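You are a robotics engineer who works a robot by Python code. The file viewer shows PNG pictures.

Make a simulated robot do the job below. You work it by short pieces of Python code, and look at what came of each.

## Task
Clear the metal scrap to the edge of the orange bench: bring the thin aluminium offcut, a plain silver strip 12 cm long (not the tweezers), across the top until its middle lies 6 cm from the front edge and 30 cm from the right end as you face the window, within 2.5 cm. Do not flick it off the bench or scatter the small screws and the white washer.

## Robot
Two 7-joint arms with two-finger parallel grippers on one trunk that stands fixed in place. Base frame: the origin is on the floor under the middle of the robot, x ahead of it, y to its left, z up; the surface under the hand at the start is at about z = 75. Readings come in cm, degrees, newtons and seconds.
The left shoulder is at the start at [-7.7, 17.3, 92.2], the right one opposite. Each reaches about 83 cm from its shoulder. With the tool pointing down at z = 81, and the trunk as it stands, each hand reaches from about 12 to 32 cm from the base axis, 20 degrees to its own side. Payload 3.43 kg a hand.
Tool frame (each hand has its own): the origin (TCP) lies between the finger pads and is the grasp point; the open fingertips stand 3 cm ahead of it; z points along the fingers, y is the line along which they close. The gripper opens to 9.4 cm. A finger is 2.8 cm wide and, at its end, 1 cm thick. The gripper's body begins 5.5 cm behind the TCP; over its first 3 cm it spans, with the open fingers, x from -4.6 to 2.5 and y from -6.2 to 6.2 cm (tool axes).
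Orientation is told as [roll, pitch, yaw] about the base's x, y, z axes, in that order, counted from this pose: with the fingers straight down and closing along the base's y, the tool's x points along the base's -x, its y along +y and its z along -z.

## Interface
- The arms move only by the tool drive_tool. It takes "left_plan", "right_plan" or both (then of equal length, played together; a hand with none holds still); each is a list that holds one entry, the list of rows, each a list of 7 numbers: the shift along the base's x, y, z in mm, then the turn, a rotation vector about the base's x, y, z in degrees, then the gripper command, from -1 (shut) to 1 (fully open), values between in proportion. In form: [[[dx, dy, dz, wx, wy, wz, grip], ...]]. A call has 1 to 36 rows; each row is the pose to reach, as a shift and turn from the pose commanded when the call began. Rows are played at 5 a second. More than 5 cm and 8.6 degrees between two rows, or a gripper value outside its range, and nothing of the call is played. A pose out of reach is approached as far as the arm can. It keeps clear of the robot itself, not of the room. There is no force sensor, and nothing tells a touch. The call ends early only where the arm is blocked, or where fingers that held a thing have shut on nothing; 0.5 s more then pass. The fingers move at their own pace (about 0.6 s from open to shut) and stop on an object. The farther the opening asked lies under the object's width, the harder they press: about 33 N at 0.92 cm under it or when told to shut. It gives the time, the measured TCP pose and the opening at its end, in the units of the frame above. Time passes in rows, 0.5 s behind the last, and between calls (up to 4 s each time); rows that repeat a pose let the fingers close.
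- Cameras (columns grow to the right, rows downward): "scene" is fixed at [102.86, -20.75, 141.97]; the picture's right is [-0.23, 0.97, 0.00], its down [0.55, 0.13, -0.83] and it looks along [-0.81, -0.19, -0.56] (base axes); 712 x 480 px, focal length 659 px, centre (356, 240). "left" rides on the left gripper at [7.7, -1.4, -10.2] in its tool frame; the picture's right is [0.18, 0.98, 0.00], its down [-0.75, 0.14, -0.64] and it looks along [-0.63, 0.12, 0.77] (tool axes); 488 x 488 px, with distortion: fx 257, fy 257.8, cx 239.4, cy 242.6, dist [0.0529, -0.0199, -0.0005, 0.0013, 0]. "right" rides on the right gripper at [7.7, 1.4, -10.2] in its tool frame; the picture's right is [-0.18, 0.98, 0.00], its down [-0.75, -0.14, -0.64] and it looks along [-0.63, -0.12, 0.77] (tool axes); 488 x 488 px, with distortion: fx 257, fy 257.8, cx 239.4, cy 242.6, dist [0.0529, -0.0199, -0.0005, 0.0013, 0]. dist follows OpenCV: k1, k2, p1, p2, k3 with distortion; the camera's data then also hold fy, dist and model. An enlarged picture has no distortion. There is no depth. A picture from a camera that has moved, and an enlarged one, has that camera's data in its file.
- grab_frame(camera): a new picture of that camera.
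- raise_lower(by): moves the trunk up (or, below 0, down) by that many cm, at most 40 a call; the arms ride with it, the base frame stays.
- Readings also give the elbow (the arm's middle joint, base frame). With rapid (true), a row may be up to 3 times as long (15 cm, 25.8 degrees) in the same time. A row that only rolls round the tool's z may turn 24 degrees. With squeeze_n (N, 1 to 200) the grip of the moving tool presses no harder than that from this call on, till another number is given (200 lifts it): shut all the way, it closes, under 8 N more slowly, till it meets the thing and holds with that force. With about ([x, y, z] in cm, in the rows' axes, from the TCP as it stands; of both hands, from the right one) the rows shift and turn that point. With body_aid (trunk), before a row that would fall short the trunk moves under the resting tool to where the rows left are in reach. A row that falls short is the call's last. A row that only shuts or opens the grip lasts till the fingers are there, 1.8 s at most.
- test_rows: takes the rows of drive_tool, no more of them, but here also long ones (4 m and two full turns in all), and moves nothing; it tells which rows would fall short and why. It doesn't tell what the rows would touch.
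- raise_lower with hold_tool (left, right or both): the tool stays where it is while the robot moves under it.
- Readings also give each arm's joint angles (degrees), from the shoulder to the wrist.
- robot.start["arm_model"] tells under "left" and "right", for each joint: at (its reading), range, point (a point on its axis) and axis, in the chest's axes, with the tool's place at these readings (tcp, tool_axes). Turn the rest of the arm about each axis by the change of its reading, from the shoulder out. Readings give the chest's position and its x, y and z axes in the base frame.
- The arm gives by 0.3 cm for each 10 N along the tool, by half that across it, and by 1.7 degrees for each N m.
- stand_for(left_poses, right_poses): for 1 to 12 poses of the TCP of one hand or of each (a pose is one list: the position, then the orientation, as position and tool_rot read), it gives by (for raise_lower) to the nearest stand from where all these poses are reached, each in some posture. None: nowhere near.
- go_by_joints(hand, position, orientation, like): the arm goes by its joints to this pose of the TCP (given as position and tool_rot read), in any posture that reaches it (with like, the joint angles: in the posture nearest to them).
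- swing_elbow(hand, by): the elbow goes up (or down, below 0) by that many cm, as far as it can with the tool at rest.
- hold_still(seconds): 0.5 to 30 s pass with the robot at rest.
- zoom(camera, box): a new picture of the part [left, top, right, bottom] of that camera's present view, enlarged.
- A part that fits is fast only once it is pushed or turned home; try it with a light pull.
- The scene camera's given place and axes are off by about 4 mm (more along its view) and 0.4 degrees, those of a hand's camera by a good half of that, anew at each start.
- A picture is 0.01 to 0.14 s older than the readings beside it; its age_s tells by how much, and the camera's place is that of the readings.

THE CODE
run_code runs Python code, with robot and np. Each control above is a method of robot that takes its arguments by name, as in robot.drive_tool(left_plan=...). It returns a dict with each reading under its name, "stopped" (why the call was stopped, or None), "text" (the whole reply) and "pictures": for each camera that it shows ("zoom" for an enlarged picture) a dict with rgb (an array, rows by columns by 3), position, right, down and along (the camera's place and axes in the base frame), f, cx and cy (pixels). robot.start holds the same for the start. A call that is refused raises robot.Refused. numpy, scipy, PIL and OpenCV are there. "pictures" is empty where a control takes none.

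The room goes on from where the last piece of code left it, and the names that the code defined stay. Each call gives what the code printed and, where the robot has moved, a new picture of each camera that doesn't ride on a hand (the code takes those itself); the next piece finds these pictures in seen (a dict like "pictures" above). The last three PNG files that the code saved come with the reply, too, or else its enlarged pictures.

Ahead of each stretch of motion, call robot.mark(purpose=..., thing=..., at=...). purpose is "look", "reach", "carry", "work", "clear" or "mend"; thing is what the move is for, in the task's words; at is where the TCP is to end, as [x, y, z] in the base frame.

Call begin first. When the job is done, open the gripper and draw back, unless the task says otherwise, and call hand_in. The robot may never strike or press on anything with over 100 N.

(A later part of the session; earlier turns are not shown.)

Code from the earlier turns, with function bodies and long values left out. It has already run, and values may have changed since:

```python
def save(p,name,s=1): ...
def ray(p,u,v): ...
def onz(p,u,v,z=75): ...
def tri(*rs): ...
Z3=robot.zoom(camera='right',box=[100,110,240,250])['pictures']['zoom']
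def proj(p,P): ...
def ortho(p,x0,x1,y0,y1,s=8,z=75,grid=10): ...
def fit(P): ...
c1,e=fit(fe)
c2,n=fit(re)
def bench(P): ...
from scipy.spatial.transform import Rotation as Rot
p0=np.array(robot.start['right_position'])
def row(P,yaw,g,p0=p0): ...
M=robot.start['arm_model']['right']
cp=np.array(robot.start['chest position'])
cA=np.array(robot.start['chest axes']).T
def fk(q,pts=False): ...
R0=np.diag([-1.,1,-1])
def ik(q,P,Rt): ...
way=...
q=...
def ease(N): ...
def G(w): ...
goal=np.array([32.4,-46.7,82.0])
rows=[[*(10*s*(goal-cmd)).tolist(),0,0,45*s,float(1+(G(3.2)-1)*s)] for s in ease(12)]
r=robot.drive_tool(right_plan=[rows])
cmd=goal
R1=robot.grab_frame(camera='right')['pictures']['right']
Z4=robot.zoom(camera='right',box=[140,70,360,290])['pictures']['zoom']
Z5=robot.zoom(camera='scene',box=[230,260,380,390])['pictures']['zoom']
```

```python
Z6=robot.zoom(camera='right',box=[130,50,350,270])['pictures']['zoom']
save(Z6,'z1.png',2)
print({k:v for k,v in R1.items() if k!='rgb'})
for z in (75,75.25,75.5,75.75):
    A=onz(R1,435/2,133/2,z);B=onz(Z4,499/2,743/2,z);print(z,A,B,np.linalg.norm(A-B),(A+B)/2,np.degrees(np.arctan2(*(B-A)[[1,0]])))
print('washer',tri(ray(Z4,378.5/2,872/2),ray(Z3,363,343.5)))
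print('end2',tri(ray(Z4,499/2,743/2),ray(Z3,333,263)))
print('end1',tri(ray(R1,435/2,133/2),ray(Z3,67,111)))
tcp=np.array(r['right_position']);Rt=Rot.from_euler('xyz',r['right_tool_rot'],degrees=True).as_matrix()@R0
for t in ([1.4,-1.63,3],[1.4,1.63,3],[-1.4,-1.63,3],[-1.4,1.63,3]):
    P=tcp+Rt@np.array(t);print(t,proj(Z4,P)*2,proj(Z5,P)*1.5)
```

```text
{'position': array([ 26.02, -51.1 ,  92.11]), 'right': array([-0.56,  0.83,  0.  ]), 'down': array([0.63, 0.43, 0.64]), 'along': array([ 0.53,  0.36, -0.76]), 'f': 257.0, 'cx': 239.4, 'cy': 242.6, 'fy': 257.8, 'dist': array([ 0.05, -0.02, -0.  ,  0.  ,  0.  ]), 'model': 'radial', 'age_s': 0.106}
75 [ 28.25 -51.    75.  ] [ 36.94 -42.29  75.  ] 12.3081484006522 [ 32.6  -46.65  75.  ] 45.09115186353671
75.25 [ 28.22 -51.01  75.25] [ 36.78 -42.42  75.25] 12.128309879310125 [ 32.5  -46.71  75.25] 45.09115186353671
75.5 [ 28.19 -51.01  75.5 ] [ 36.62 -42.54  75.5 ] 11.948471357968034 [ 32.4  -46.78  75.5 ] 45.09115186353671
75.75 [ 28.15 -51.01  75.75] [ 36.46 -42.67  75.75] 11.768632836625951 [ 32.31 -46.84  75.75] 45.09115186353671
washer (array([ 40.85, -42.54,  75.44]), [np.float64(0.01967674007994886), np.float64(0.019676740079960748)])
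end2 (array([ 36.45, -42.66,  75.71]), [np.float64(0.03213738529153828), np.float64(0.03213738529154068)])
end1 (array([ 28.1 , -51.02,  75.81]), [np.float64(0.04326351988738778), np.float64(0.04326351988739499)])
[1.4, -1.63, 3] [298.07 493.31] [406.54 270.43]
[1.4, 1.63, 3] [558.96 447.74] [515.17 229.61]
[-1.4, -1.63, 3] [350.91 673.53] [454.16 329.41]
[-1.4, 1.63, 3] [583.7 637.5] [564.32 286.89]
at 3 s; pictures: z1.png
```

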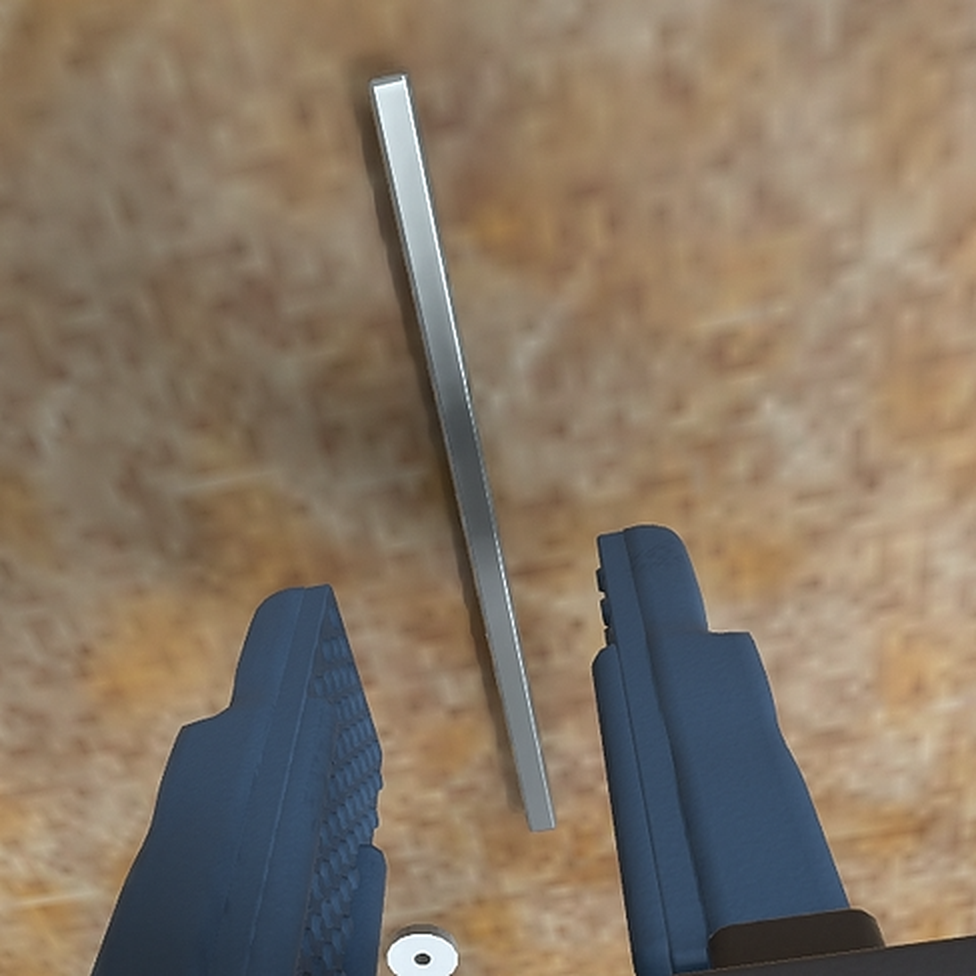

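```python
goal=np.array([32.4,-46.7,78.13])
robot.mark(purpose='reach',thing='thin aluminium offcut',at=goal.tolist())
d=10*(goal-cmd)
rows=[[*(s*d).tolist(),0,0,0,float(G(3.2-1.2*s))] for s in ease(6)]
rows+=[[*d.tolist(),0,0,0,-1]]
r=robot.drive_tool(right_plan=[rows],squeeze_n=15);print(r['text']);cmd=goal
Z4=robot.zoom(camera='right',box=[120,20,380,280])['pictures']['zoom']
Z5=robot.zoom(camera='scene',box=[240,280,380,390])['pictures']['zoom']
save(Z4,'z1.png',2);save(Z5,'z2.png',1.5)
```

```text
t: 5.5
left_position: [36.1, -4.06, 100.18]
left_tool_rot: [0.0, 0.0, 0.1]
left_opening: 9.4
left_joint angles: [-40.9, 31.6, -0.4, 63.6, -21.8, 89.8, 39.8]
left_elbow: [12.12, 13.73, 117.66]
right_position: [32.34, -46.7, 78.18]
right_tool_rot: [0.1, -0.1, 45.0]
right_opening: 0.47
right_joint angles: [24.4, 21.6, -9.1, 86.5, -9.3, 52.7, -74.7]
right_elbow: [10.23, -33.42, 113.55]
right joints allow a turn about the tool's z of: [290.0, -110.0]
trunk travel left (down, up): [-19.9, 13.6]
chest position: [-10.62, -0.02, 92.73]
chest axes: [[0.9831, 0.0, -0.1833], [0.0, 1.0, 0.0], [0.1833, 0.0, 0.9831]]
at 5 s; pictures: scene, z1.png, z2.png
```

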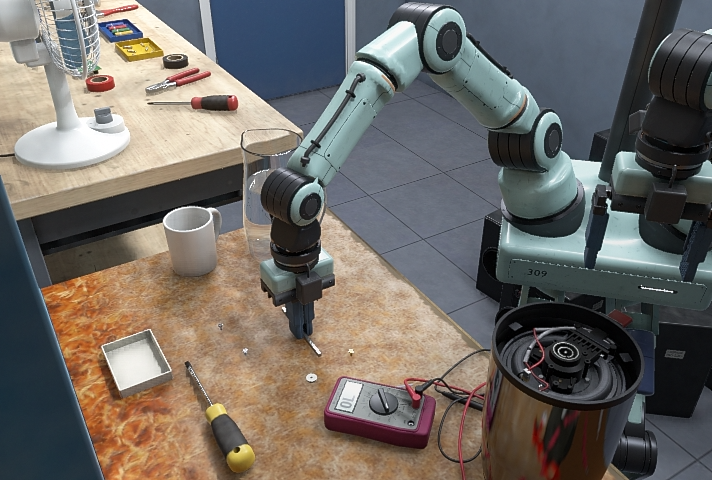

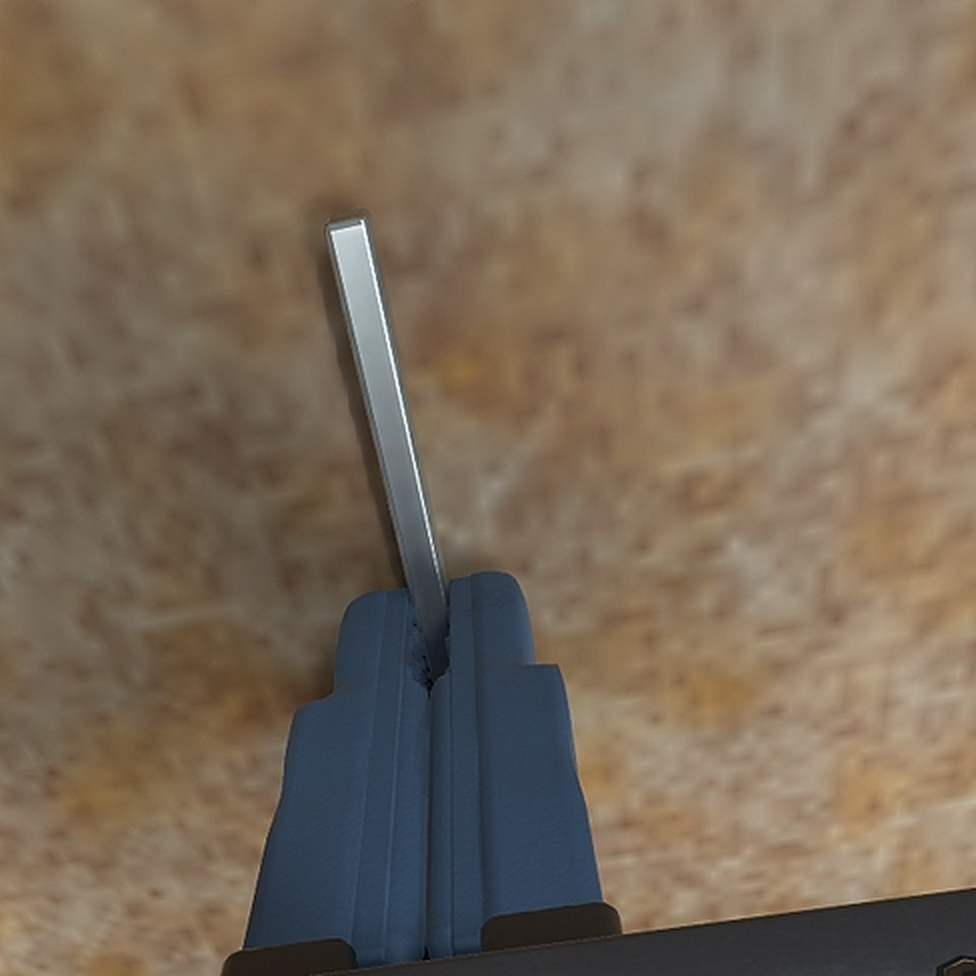

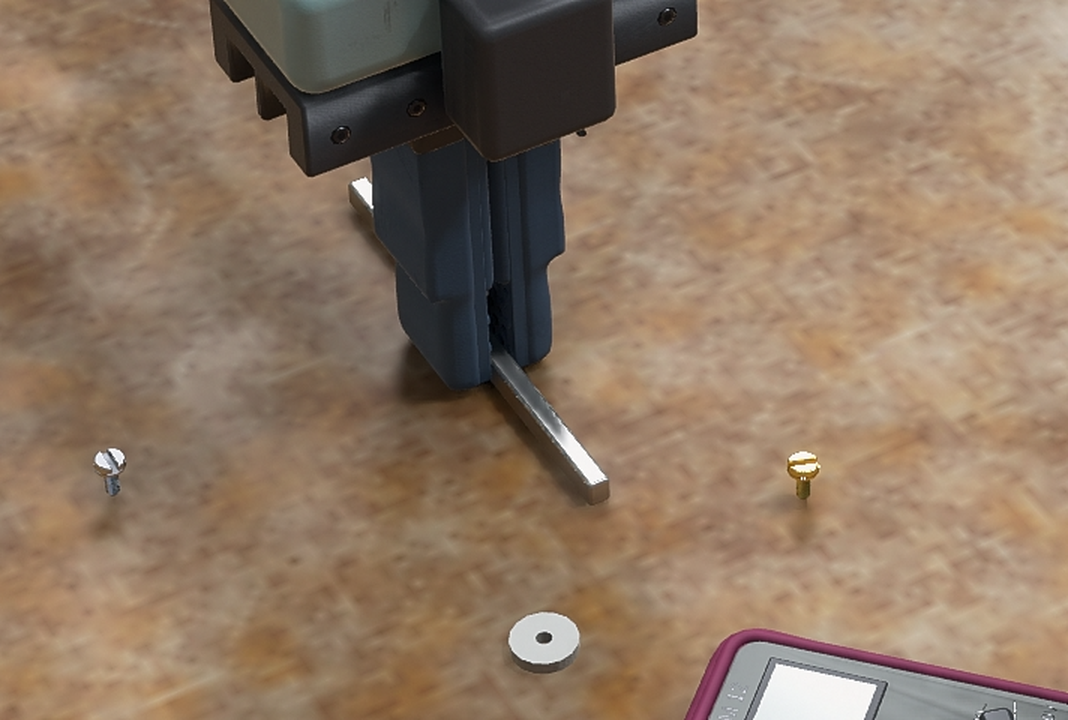

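```python
goal=np.array([20.65,-36.7,78.13])
robot.mark(purpose='carry',thing='thin aluminium offcut',at=goal.tolist())
d=10*(goal-cmd)
rows=[[*(s*d).tolist(),0,0,0,-1] for s in ease(15)]
r=robot.drive_tool(right_plan=[rows]);print(r['text']);cmd=goal
R2=robot.grab_frame(camera='right')['pictures']['right']
Z5=robot.zoom(camera='scene',box=[310,230,480,350])['pictures']['zoom']
save(R2,'z1.png',2);save(Z5,'z2.png',1.5)
```

```text
t: 8.8
left_position: [36.1, -4.07, 100.19]
left_tool_rot: [0.0, 0.0, 0.1]
left_opening: 9.4
left_joint angles: [-40.9, 31.6, -0.4, 63.6, -21.8, 89.8, 39.8]
left_elbow: [12.12, 13.73, 117.66]
right_position: [20.65, -36.6, 78.18]
right_tool_rot: [0.0, -0.1, 45.0]
right_opening: 0.45
right_joint angles: [18.4, 1.0, -9.8, 125.2, -20.3, 36.4, -60.5]
right_elbow: [1.25, -30.14, 120.59]
right joints allow a turn about the tool's z of: [230.0, -110.0]
trunk travel left (down, up): [-19.9, 13.6]
chest position: [-10.62, -0.02, 92.73]
chest axes: [[0.9831, 0.0, -0.1833], [0.0, 1.0, 0.0], [0.1833, 0.0, 0.9831]]
at 9 s; pictures: scene, z1.png, z2.png
```

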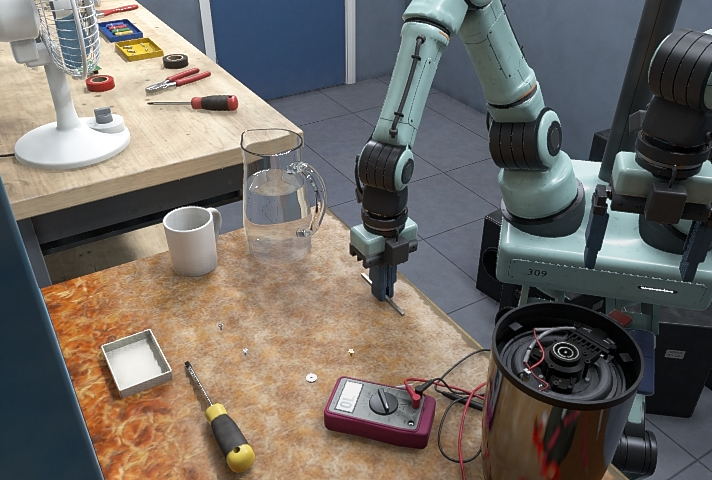

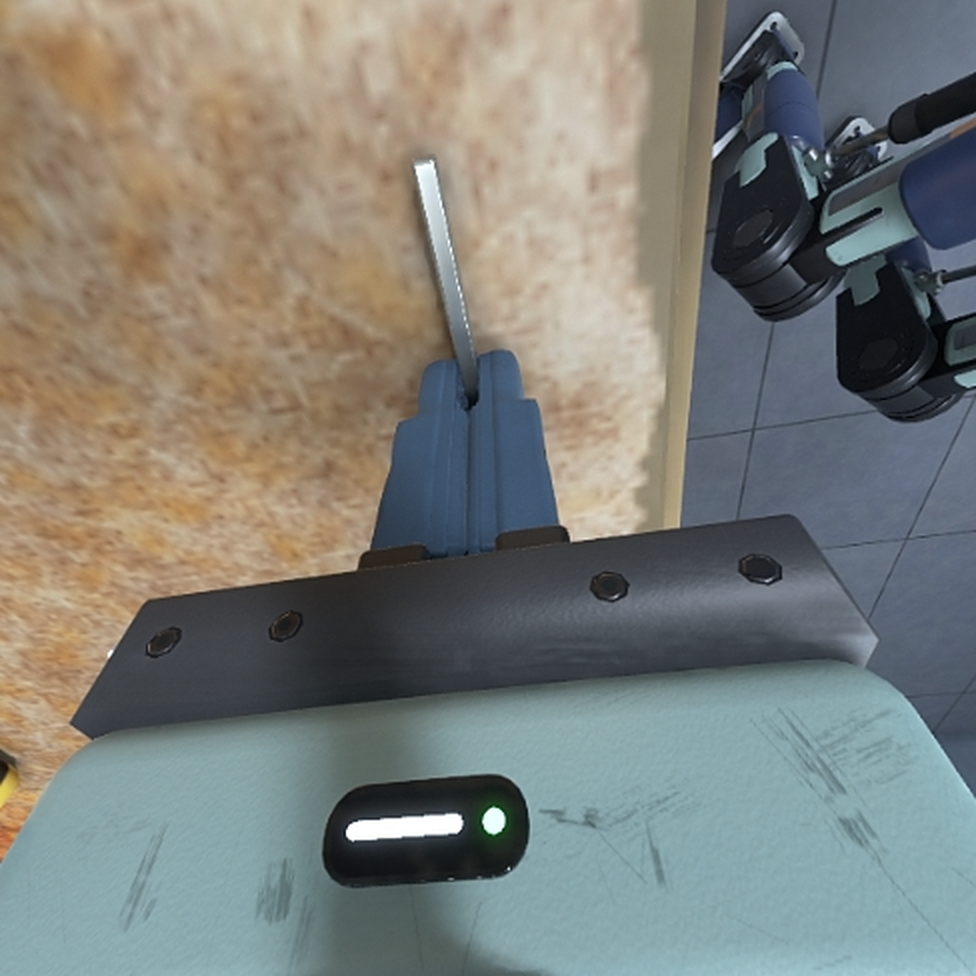

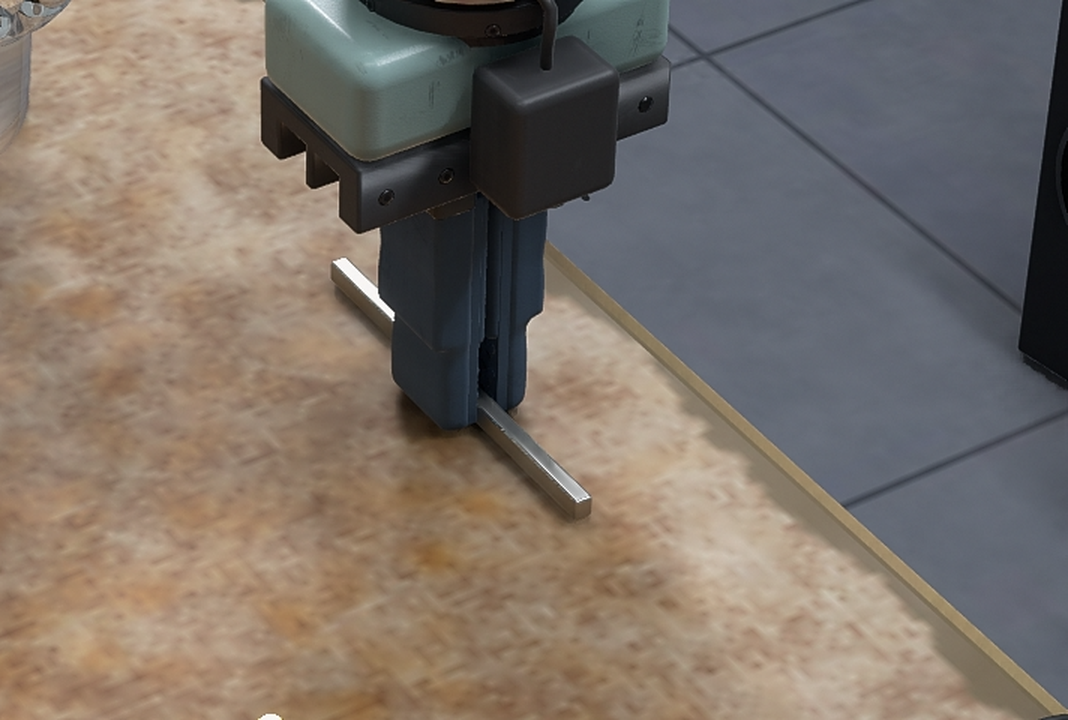

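```python
def dists(P):
    P=np.asarray(P)[:2]
    f=lambda c,d: abs(d[0]*(P-c)[1]-d[1]*(P-c)[0])
    return dict(front=round(float(f(c1,e)),2),right=round(float(f(c2,n)),2))
A=onz(Z5,338/1.5,260/1.5,75.5);B=onz(Z5,584/1.5,500/1.5,75.5)
print(A,B,np.linalg.norm(A-B),dists((A+B)/2))
tcp=np.array(r['right_position'])
for uv in [(713,0),(697,300),(680,520)]:
    print((tcp-onz(R2,uv[0]/2,uv[1]/2,74.8))[:2]@np.array([.7071,-.7071]))
```

```text
[ 16.75 -40.24  75.5 ] [ 25.28 -31.77  75.5 ] 12.014891541740413 {'front': 5.97, 'right': 30.0}
5.814473518210067
6.060600371879598
6.155852214128349
at 9 s; pictures: none, as the robot has not moved
```

```python
goal=cmd+np.array([0,0,15.])
robot.mark(purpose='clear',thing='thin aluminium offcut',at=goal.tolist())
d=10*(goal-cmd)
rows=[[0,0,0,0,0,0,float(G(2.5))]]+[[*(s*d).tolist(),0,0,0,float(min(1,G(2.5+6.9*s)))] for s in ease(8)]
r=robot.drive_tool(right_plan=[rows]);print(r['text']);cmd=goal
R3=robot.grab_frame(camera='right')['pictures']['right']
Z5=robot.zoom(camera='scene',box=[310,230,480,350])['pictures']['zoom']
Z7=robot.zoom(camera='scene',box=[200,240,440,400])['pictures']['zoom']
save(R3,'z1.png',2);save(Z5,'z2.png',1.5);save(Z7,'z3.png',1.5)
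```

```text
t: 11.2
left_position: [36.09, -4.06, 100.19]
left_tool_rot: [0.0, 0.0, 0.1]
left_opening: 9.4
left_joint angles: [-40.9, 31.6, -0.4, 63.6, -21.8, 89.8, 39.8]
left_elbow: [12.12, 13.73, 117.66]
right_position: [20.58, -36.57, 93.18]
right_tool_rot: [0.0, 0.3, 45.0]
right_opening: 9.36
right_joint angles: [14.4, -14.1, -4.8, 112.7, -18.0, 65.5, -60.8]
right_elbow: [-6.45, -27.53, 122.89]
right joints allow a turn about the tool's z of: [300.0, -120.0]
trunk travel left (down, up): [-19.9, 13.6]
chest position: [-10.63, -0.02, 92.73]
chest axes: [[0.9831, 0.0, -0.1832], [0.0, 1.0, 0.0], [0.1832, 0.0, 0.9831]]
at 11 s; pictures: scene, z1.png, z2.png, z3.png
```

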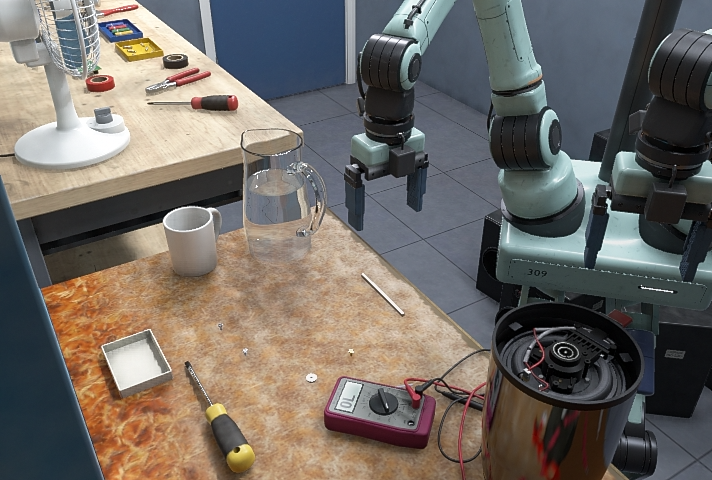

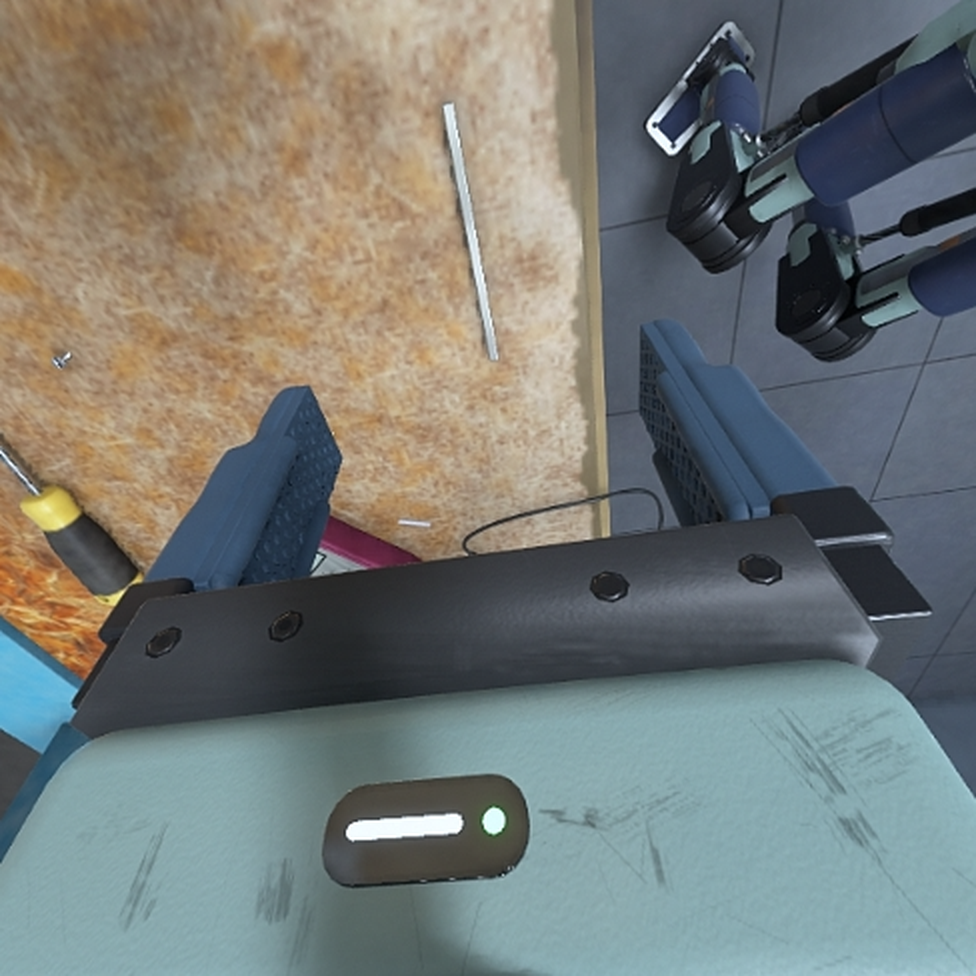

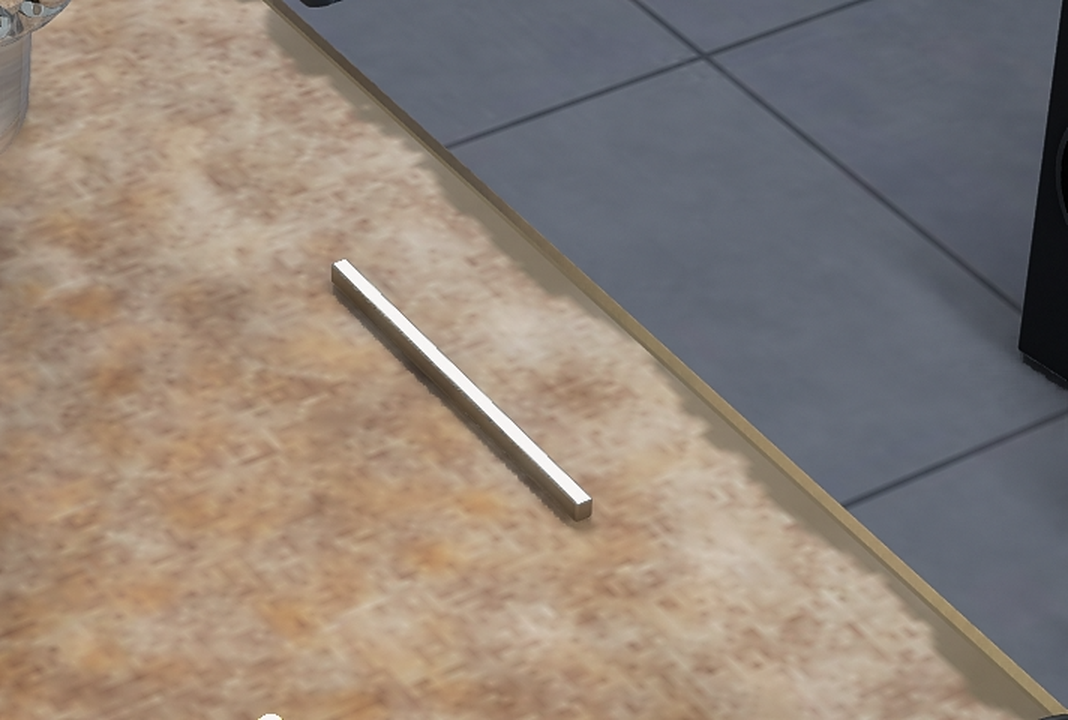

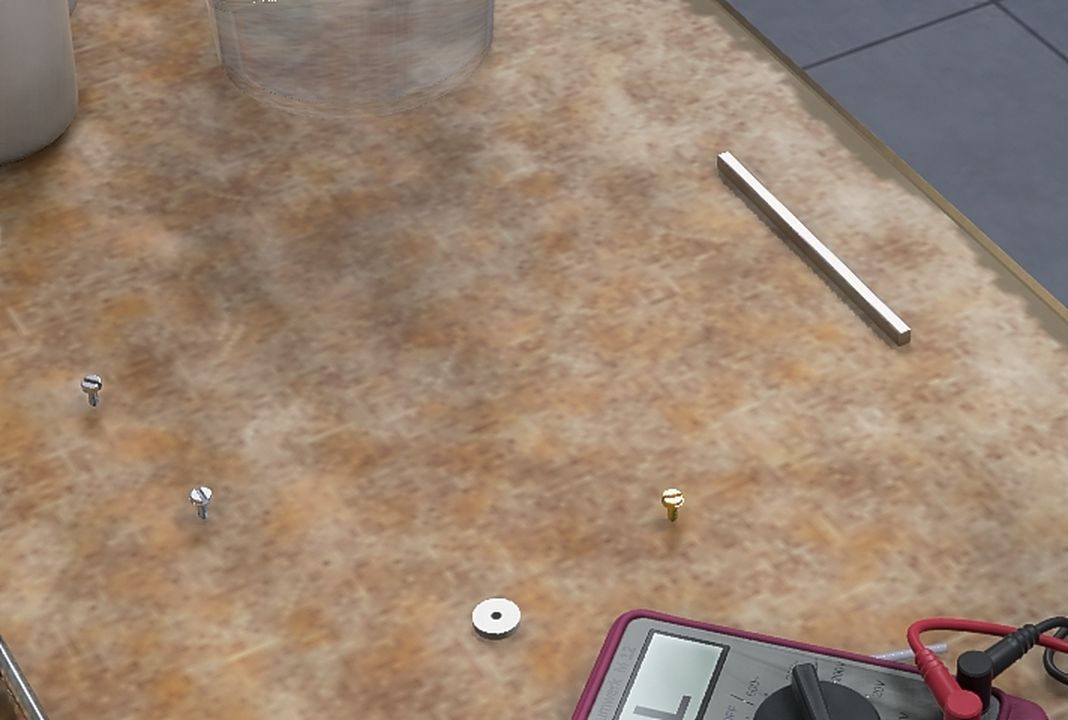

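Request:
hand_in()

```text
Handed in.
```

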